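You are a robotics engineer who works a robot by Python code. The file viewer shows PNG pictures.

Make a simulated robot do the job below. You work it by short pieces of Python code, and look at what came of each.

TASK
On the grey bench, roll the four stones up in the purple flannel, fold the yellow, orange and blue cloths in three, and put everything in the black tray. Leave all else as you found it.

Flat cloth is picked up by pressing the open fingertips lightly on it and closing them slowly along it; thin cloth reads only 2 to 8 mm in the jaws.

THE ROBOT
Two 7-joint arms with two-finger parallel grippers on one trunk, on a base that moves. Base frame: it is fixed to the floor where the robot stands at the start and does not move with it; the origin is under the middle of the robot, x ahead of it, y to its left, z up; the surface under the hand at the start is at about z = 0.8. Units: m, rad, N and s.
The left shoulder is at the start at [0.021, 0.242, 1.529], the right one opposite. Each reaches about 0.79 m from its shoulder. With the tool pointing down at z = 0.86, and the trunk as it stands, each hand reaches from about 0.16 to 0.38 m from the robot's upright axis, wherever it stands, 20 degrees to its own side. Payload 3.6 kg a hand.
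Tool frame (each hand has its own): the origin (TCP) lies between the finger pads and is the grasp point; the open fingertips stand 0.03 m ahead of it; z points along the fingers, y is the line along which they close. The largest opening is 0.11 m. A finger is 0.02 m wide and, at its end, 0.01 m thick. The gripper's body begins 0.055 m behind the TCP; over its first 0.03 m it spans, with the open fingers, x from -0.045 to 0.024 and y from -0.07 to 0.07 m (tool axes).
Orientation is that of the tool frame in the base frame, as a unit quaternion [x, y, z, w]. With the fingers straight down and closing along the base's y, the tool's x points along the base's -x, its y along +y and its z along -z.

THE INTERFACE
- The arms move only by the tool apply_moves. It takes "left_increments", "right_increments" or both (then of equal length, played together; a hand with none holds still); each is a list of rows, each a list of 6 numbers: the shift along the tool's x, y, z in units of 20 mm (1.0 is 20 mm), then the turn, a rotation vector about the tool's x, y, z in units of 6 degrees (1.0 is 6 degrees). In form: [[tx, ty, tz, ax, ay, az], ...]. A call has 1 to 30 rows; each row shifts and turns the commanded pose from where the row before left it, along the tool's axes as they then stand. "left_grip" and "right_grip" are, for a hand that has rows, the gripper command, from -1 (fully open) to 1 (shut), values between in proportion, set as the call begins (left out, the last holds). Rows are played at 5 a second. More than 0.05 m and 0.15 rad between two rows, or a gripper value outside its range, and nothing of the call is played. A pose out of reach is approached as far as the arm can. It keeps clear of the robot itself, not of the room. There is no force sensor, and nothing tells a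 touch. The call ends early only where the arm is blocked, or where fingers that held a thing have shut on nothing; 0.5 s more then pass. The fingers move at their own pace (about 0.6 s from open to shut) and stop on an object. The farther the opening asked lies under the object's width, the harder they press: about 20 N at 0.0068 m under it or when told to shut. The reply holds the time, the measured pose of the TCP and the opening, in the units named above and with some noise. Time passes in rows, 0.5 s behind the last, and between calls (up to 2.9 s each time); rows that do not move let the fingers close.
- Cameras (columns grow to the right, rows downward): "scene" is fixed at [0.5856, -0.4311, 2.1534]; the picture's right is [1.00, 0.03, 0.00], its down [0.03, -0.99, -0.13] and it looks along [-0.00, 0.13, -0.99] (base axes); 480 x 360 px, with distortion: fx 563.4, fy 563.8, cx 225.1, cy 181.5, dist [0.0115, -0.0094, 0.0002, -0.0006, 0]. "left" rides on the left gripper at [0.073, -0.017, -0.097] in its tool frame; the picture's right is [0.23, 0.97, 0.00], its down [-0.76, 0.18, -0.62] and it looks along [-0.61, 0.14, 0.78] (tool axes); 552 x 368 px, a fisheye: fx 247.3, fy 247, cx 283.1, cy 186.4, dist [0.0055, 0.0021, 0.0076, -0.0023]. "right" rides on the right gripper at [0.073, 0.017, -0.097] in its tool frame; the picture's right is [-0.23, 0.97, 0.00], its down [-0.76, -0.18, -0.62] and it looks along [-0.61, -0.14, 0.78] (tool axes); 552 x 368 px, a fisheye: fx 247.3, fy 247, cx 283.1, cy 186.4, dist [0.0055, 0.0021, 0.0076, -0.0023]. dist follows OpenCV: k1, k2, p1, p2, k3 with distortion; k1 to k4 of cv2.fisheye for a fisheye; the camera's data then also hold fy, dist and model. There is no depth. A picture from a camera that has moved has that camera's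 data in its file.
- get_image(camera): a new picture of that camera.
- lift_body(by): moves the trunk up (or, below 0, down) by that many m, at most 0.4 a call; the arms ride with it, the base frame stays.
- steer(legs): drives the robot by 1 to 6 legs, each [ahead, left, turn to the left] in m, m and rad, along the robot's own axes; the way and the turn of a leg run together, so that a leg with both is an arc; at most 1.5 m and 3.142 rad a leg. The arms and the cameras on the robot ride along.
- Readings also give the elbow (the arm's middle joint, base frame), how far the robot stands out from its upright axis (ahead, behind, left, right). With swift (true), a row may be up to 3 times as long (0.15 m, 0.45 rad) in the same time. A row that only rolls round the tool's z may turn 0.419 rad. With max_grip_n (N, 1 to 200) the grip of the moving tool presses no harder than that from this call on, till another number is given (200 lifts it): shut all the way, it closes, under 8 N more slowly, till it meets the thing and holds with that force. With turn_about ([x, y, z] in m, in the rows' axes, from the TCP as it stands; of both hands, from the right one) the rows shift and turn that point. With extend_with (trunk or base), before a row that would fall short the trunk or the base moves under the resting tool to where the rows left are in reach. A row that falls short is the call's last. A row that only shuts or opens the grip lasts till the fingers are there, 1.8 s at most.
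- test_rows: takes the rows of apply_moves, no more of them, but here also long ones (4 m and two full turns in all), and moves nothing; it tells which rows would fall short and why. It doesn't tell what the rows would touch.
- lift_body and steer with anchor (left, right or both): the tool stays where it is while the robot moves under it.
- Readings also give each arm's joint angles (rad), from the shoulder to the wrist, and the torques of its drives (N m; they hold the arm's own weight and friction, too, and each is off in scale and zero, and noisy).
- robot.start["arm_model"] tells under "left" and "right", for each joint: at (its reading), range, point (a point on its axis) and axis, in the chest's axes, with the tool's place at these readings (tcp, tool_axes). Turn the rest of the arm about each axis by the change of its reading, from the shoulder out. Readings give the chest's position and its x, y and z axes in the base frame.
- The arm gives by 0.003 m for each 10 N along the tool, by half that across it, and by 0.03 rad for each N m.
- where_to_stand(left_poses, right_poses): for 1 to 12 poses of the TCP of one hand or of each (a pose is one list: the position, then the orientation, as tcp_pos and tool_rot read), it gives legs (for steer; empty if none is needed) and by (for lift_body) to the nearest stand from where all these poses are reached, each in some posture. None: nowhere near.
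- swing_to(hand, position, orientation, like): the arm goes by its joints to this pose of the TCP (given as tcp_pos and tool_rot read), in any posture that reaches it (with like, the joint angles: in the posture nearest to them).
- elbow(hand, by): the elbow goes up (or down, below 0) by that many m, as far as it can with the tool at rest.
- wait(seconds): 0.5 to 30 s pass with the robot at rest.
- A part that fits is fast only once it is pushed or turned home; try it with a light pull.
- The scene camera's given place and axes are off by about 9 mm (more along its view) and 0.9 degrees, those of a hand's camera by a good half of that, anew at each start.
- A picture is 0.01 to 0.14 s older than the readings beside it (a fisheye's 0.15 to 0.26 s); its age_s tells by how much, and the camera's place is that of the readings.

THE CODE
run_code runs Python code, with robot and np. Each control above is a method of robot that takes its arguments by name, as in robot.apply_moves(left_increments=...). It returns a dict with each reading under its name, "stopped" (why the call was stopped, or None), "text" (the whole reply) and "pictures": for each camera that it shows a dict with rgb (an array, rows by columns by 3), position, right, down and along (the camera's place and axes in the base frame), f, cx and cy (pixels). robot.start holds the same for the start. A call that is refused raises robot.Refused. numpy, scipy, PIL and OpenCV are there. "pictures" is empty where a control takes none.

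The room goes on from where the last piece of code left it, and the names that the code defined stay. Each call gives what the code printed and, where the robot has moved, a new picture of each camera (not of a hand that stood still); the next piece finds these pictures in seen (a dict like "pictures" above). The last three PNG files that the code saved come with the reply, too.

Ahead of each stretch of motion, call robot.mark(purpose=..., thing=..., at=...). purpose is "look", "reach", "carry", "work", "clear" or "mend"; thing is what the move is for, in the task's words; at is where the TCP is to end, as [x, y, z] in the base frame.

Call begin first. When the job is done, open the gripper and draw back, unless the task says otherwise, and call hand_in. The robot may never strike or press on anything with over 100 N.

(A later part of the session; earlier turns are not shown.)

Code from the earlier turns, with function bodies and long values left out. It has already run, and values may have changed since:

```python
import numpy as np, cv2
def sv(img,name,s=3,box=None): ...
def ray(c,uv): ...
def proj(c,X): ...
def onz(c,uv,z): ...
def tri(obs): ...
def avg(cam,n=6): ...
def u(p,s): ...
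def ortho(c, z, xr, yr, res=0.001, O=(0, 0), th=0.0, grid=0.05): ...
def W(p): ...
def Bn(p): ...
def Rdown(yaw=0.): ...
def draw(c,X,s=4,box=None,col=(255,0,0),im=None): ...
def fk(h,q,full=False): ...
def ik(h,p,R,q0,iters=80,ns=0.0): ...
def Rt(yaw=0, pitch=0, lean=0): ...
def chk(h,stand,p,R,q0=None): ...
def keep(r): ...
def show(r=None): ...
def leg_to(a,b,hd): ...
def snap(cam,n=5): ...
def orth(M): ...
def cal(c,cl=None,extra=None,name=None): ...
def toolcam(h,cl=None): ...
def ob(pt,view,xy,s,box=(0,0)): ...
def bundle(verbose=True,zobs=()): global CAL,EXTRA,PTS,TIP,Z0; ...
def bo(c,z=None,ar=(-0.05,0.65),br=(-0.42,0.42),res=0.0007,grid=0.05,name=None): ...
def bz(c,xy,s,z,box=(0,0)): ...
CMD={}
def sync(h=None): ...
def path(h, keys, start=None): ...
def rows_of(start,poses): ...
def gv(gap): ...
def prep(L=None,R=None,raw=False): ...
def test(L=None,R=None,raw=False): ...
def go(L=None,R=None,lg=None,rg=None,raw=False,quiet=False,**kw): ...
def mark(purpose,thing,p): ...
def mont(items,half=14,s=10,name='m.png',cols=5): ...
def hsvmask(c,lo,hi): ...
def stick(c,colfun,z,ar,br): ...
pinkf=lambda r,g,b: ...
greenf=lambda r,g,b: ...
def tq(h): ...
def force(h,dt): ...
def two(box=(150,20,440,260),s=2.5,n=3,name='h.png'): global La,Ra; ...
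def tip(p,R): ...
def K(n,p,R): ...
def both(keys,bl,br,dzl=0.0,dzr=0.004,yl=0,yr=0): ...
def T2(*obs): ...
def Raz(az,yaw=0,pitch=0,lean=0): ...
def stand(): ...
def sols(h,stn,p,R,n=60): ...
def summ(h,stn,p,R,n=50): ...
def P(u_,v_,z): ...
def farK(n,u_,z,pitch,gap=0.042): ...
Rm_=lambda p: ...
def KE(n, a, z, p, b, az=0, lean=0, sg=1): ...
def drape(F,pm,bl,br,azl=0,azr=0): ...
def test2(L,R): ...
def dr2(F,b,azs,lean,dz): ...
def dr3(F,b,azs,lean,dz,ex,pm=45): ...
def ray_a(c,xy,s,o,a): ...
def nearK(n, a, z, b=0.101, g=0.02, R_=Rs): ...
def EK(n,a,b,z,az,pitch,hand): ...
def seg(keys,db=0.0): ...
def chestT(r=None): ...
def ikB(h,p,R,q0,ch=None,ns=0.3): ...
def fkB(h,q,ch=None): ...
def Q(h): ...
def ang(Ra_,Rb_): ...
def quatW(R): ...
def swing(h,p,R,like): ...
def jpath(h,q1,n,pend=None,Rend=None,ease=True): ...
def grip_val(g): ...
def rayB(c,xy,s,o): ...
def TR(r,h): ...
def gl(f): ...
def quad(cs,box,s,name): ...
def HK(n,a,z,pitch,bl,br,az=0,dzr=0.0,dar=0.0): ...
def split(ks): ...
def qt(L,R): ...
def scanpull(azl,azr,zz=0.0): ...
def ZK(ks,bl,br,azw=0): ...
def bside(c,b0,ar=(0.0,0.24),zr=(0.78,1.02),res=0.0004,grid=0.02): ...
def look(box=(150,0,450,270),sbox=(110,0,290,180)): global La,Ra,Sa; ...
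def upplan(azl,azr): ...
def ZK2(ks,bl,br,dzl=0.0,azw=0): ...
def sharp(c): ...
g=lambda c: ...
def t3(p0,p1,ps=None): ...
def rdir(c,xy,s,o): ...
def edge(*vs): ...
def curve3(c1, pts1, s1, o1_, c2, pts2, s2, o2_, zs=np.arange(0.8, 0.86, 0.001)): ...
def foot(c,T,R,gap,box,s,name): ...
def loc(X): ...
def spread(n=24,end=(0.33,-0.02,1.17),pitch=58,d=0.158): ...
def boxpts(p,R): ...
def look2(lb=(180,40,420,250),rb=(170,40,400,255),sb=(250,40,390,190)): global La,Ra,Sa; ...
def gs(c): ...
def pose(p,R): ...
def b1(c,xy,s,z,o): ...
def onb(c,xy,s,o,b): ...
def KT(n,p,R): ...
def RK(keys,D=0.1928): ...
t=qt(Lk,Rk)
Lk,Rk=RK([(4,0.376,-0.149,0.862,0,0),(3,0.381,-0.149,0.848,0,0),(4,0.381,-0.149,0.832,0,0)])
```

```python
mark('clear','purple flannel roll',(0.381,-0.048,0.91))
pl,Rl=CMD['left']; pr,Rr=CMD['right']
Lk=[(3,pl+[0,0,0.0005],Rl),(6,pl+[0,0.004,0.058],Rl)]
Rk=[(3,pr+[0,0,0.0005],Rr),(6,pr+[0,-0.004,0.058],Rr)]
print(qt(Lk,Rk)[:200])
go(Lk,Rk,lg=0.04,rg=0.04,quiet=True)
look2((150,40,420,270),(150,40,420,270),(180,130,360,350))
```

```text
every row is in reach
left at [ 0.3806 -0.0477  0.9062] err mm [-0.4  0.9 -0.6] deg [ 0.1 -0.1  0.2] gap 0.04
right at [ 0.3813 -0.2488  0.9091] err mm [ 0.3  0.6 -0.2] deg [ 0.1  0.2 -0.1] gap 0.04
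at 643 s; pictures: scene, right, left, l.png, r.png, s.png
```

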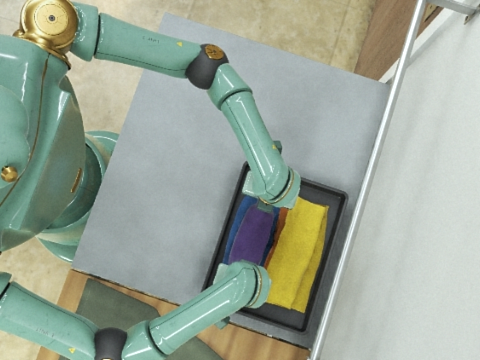

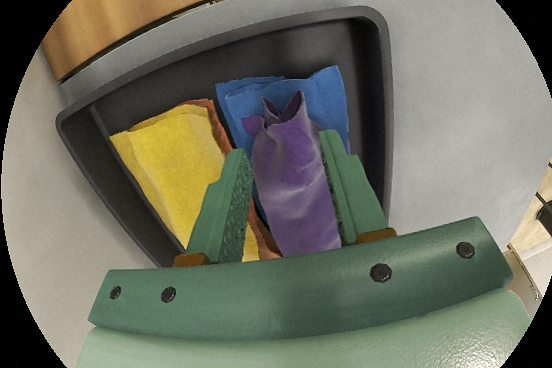

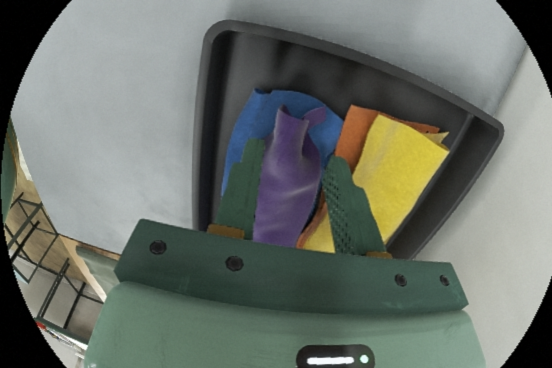

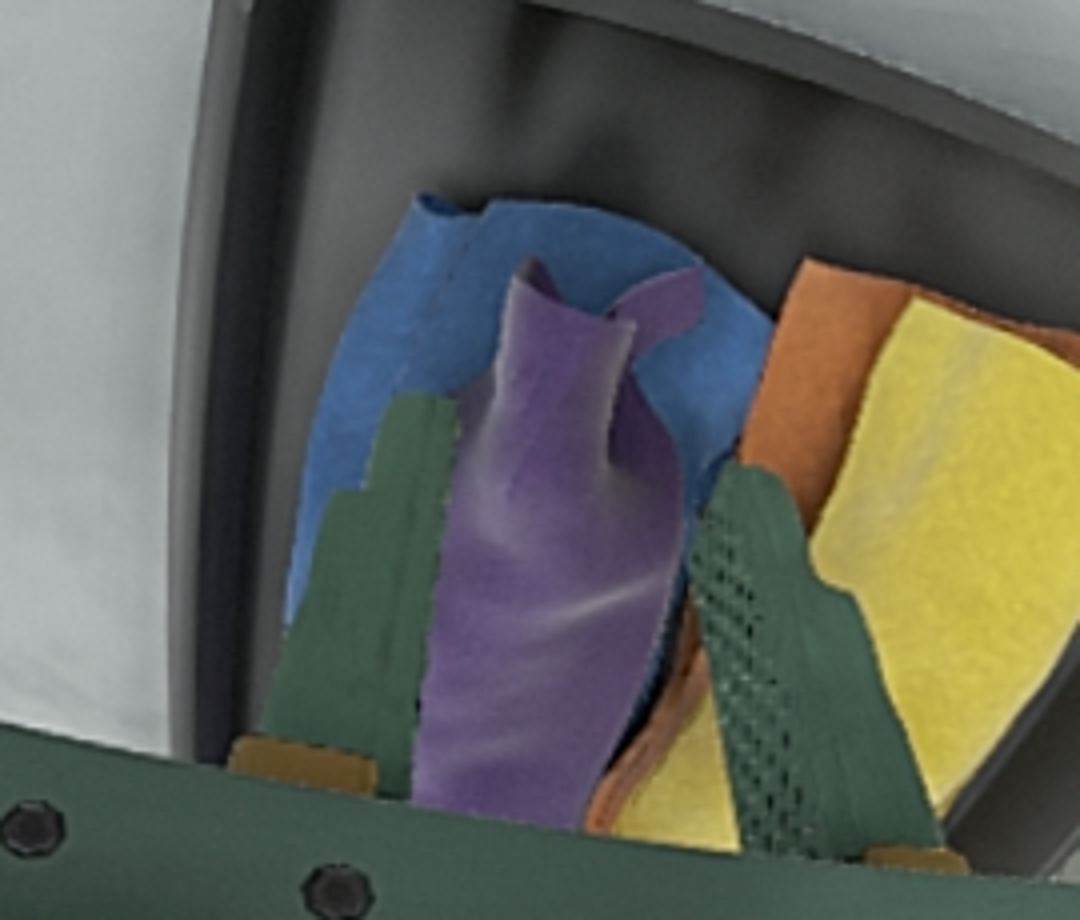

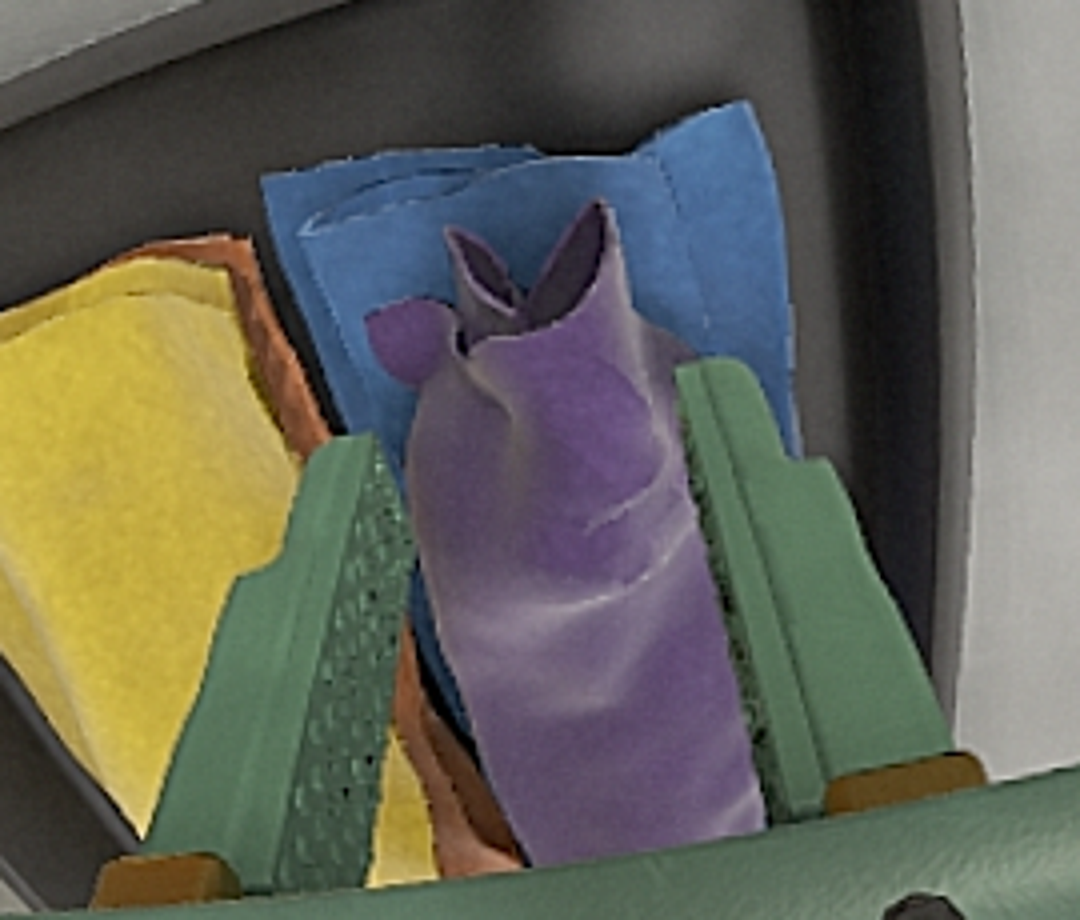

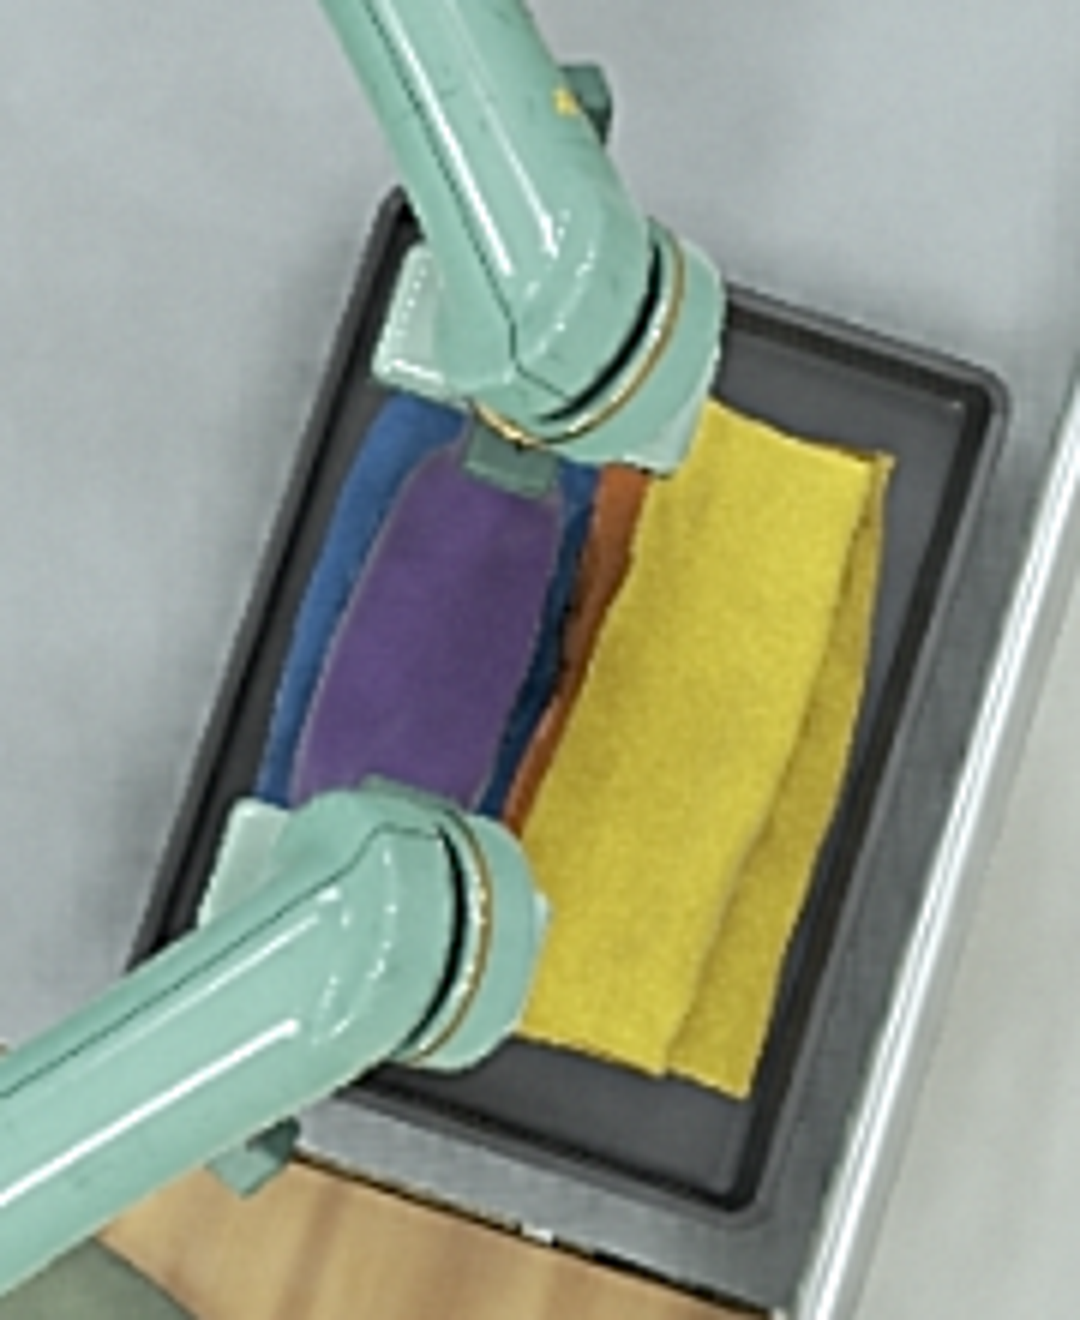

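```python
mark('clear','black tray',(0.19,0.0,1.01))
Lk=[K(4,(0.345,-0.036,0.930),Raz(0,-90,10)),K(8,(0.210,0.0,0.990),Raz(0,-90,35))]
Rk=[K(4,(0.345,-0.260,0.932),Raz(0,90,10)),K(8,(0.210,-0.296,0.992),Raz(0,90,35))]
t=qt(Lk,Rk); print(t[:400])
if 'every row' in t:
    go(Lk,Rk,lg=0.11,rg=0.11,max_grip_n=200)
    La=snap('left',8); Ra=snap('right',8); Sa=snap('scene',10)
    sv(g(Sa),'s.png',7,(185,145,360,345)); sv(g(La),'l.png',5,(170,20,440,260)); sv(g(Ra),'r.png',5,(130,20,400,260))
```

```text
left hand would fall short: row 11, 12 (row 11: joint 4 at its end (1 is at the shoulder); short by 0.007 m and 0.017 rad; the last pose is in reach with the trunk moved by 0.1 m; with extend_with the robot looks for a place from which the rows are in reach)
right hand would fall short: row 11, 12 (row 11: joint 4 at its end (1 is at the shoulder); short by 0.006 m and 0.017 rad; the last pose is
at 643 s; pictures: scene
```

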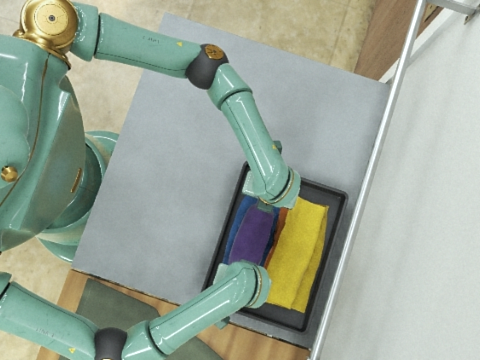

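```python
mark('clear','black tray',(0.24,0.0,1.02))
Lk=[K(4,(0.350,-0.036,0.932),Raz(0,-90,9)),K(7,(0.252,0.0,0.995),Raz(0,-90,28))]
Rk=[K(4,(0.350,-0.260,0.934),Raz(0,90,9)),K(7,(0.252,-0.296,0.997),Raz(0,90,28))]
t=qt(Lk,Rk); print(t[:400])
if 'every row' in t:
    go(Lk,Rk,lg=0.11,rg=0.11,max_grip_n=200)
    La=snap('left',8); Ra=snap('right',8); Sa=snap('scene',10)
    sv(g(Sa),'s.png',7,(185,145,360,345)); sv(g(La),'l.png',5,(170,20,440,260)); sv(g(Ra),'r.png',5,(130,20,400,260))
```

```text
every row is in reach
left at [0.2372 0.0008 1.0216] err mm [-0.7  0.8  0.1] deg [-0.2 -0.1  0.2] gap 0.1099
right at [ 0.2378 -0.2954  1.0237] err mm [-0.1  0.6  0.2] deg [ 0.2  0.2 -0.2] gap 0.11
left B [0.2372 0.0008 1.0216] z [ 0.472 -0.002 -0.882] y [0.882 0.004 0.472] gap 0.1099 q [1.58, 0.71, -1.16, 2.35, 2.06, -2.38, 0.81] elb [0.14 0.28 1.1 ]
right B [ 0.2378 -0.2954  1.0237] z [ 0.466  0.001 -0.885] y [-0.885  0.005 -0.466] gap 0.11 q [1.63, 0.72, -1.2, 2.35, 2.05, -2.33, 0.79] elb [ 0.14 -0.57  1.11]
t 645.8 base [-0.209 -0.148] -0.2 chest z 1.1388 out [0.52, 0.32, 0.49, 0.5] stopped None
at 646 s; pictures: scene, right, left, s.png, l.png, r.png
```

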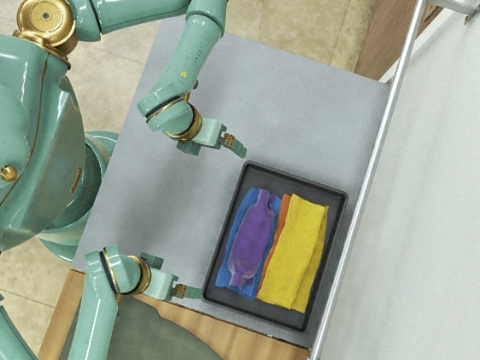

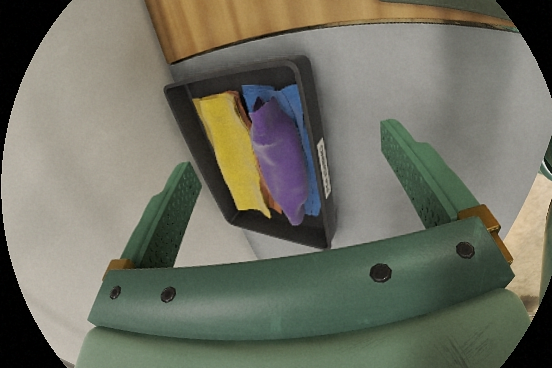

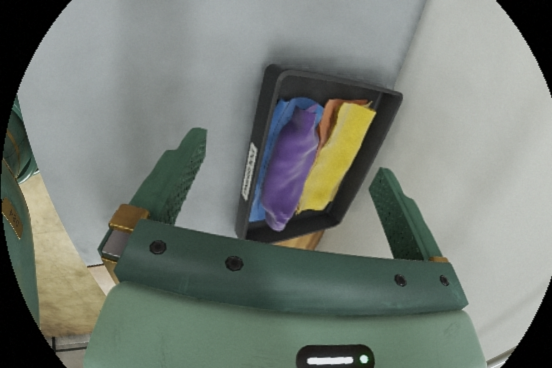

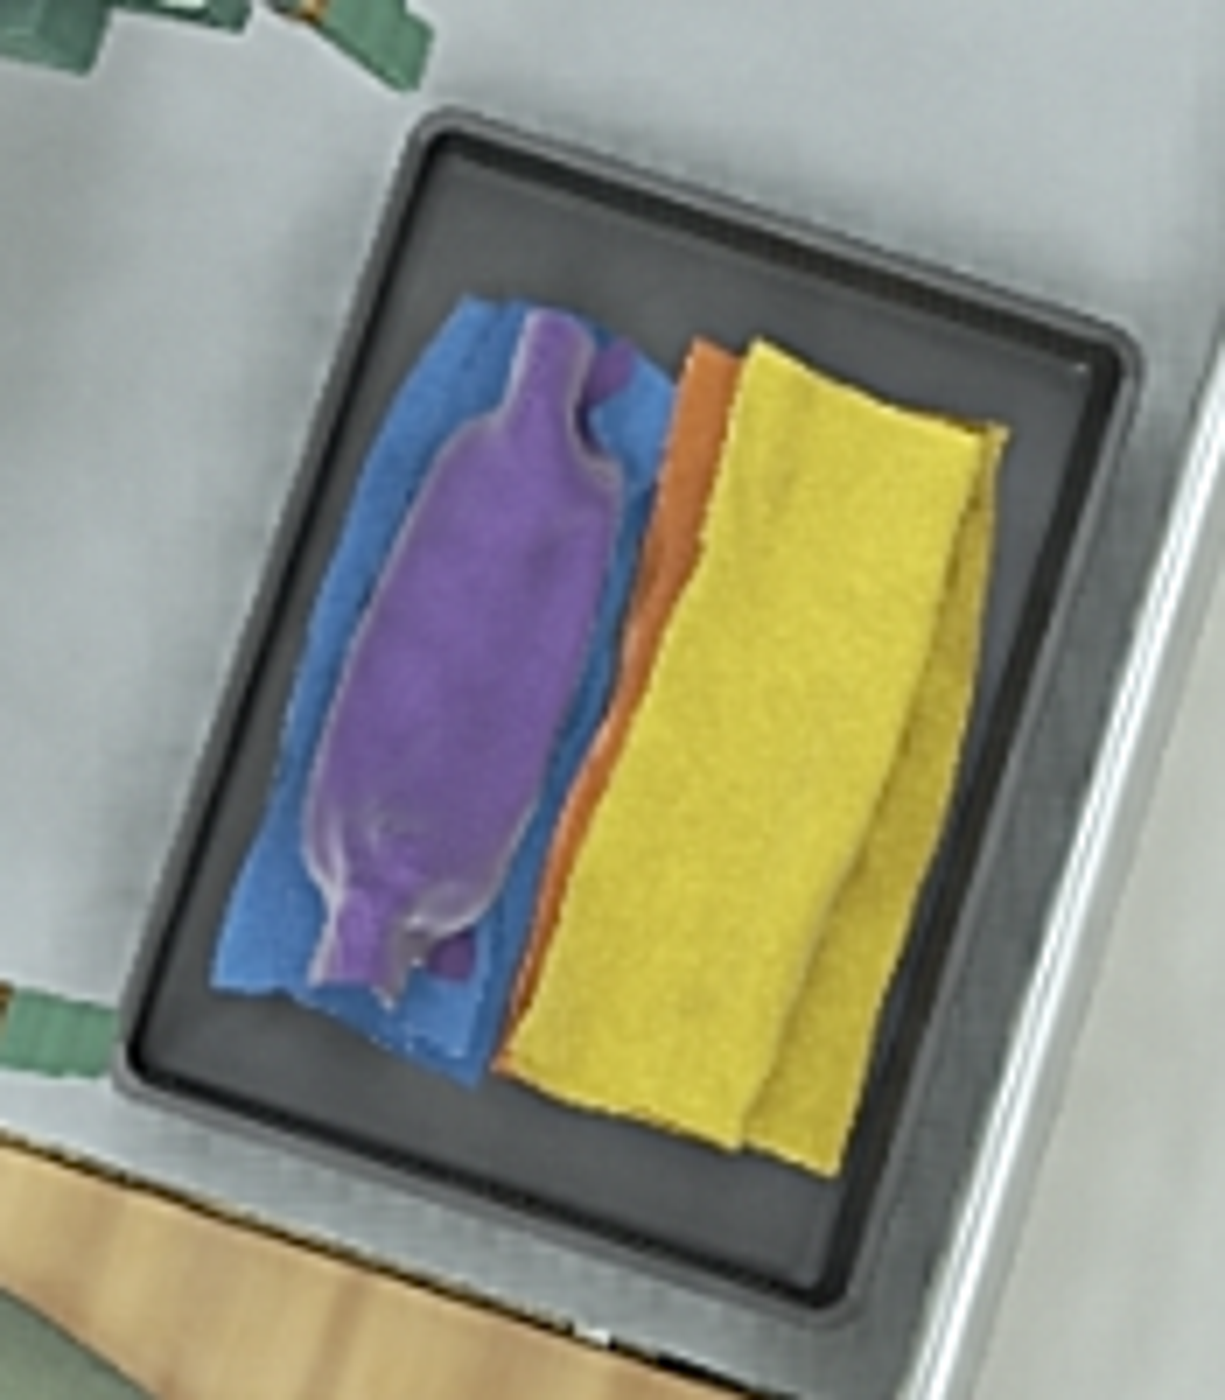

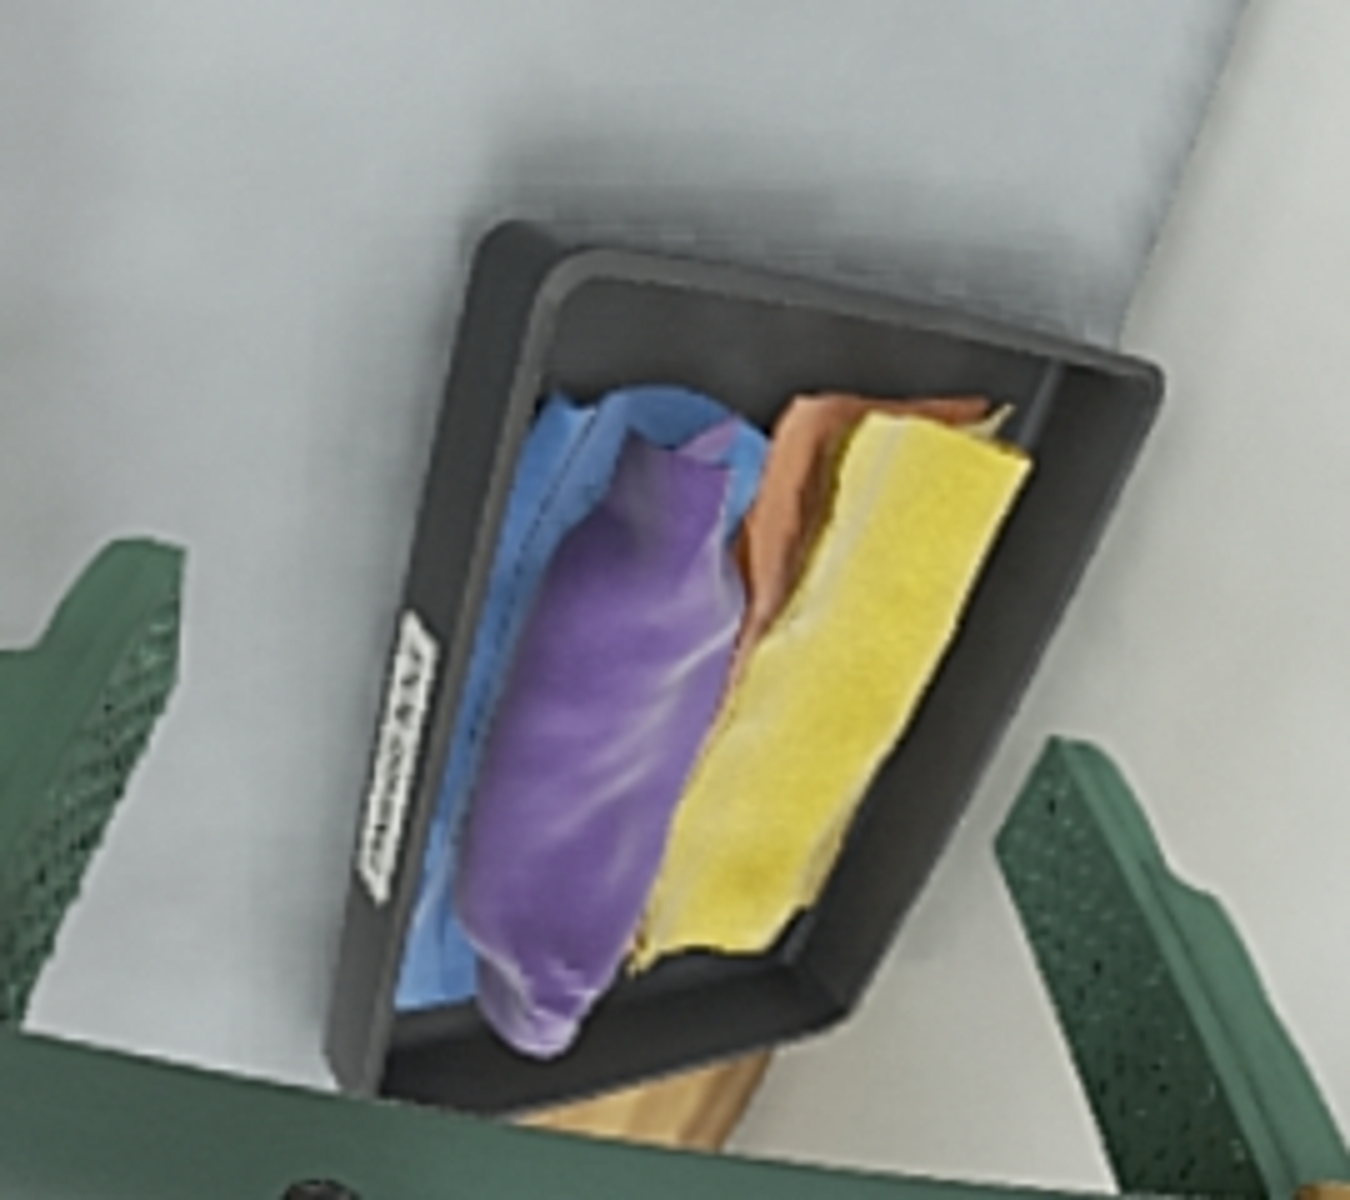

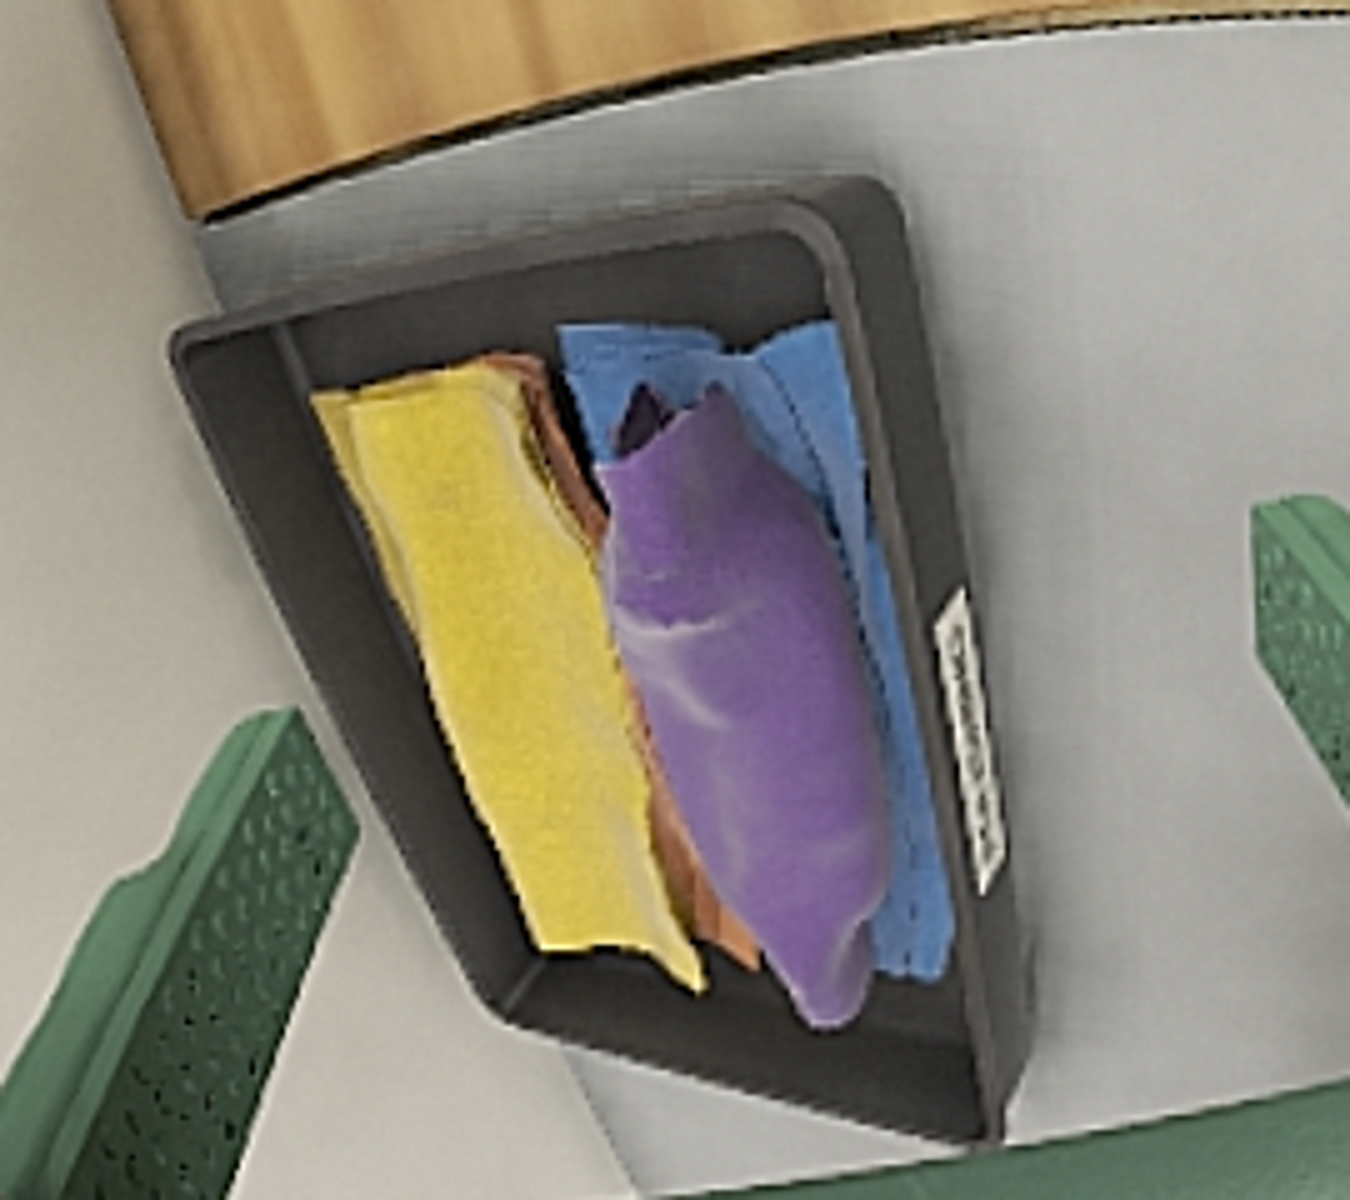

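```python
s0=robot.start['pictures']['scene']['rgb']
both=np.concatenate([s0,Sa['rgb']],1); sv(both,'cmp.png',2)
m3=bo(gs(Sa),0.82,(0.28,0.60),(-0.34,0.04),0.0004,0.02,name='m3.png')
S0=dict(Sa); S0['rgb']=s0
m0=bo(S0,0.82,(0.28,0.60),(-0.34,0.04),0.0004,0.02,name='m0.png')
```

```text
at 646 s; pictures: cmp.png, m3.png, m0.png
```

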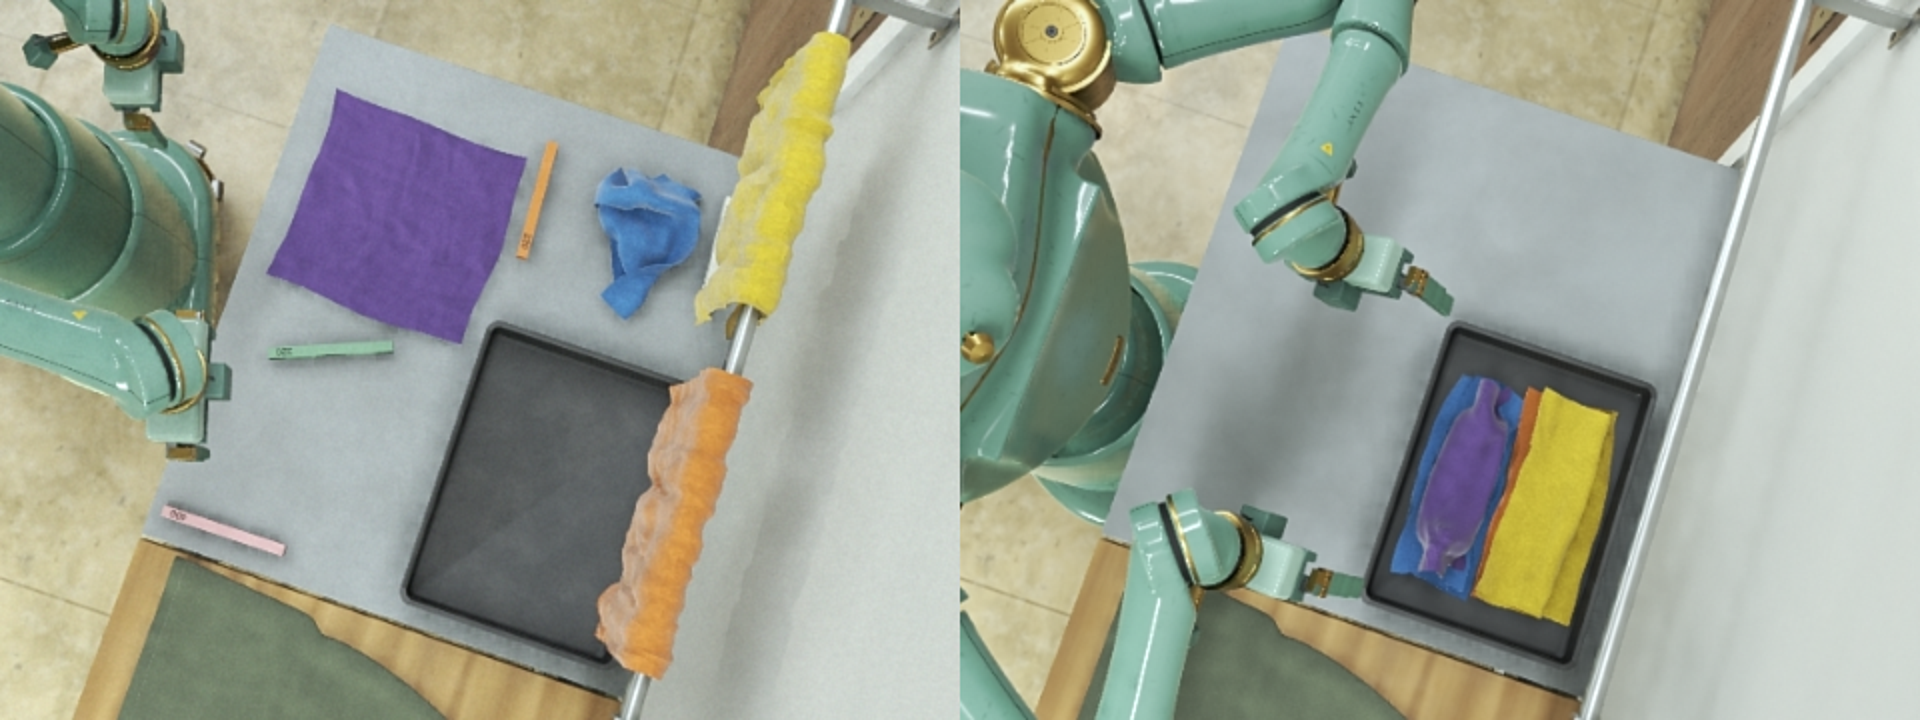

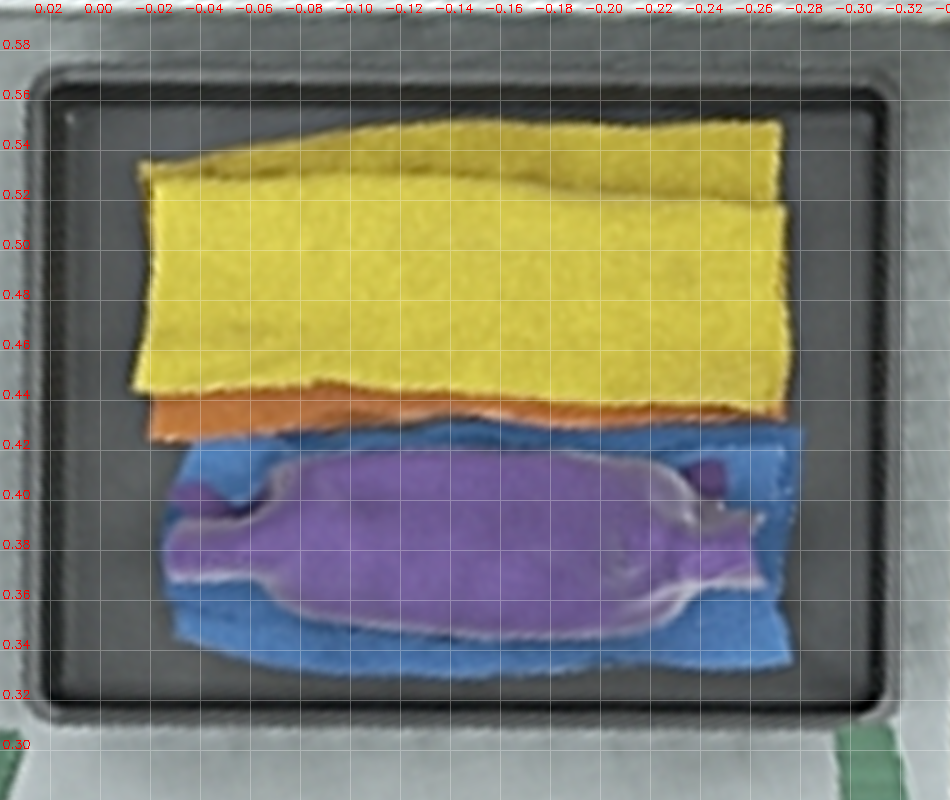

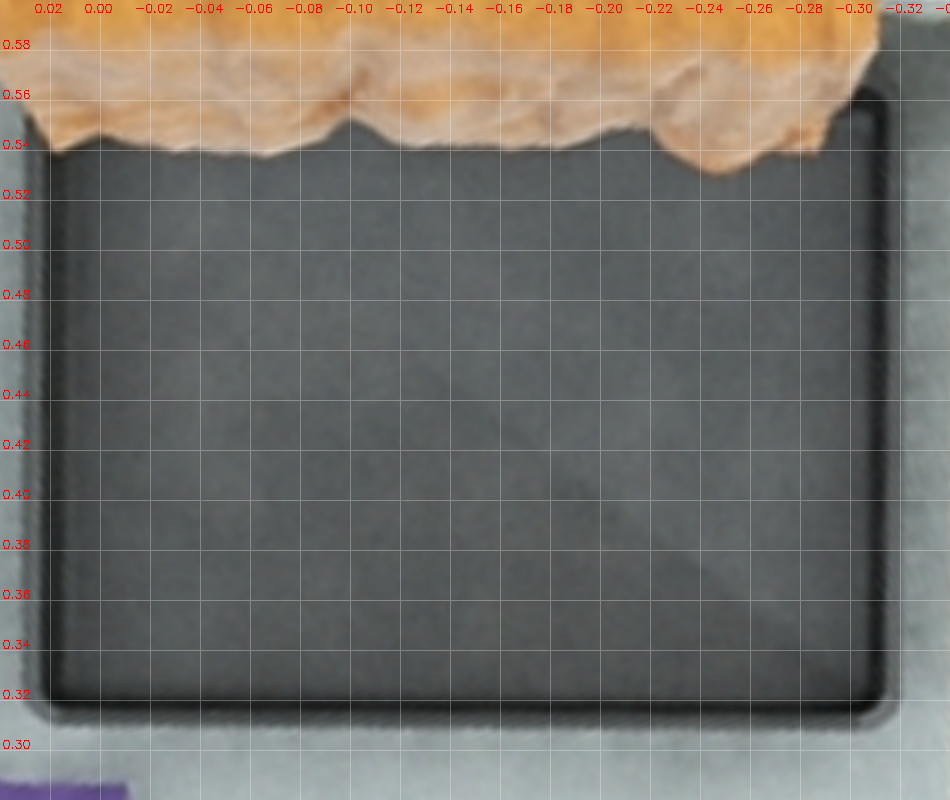

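Request:
hand_in()

```text
Handed in.
```

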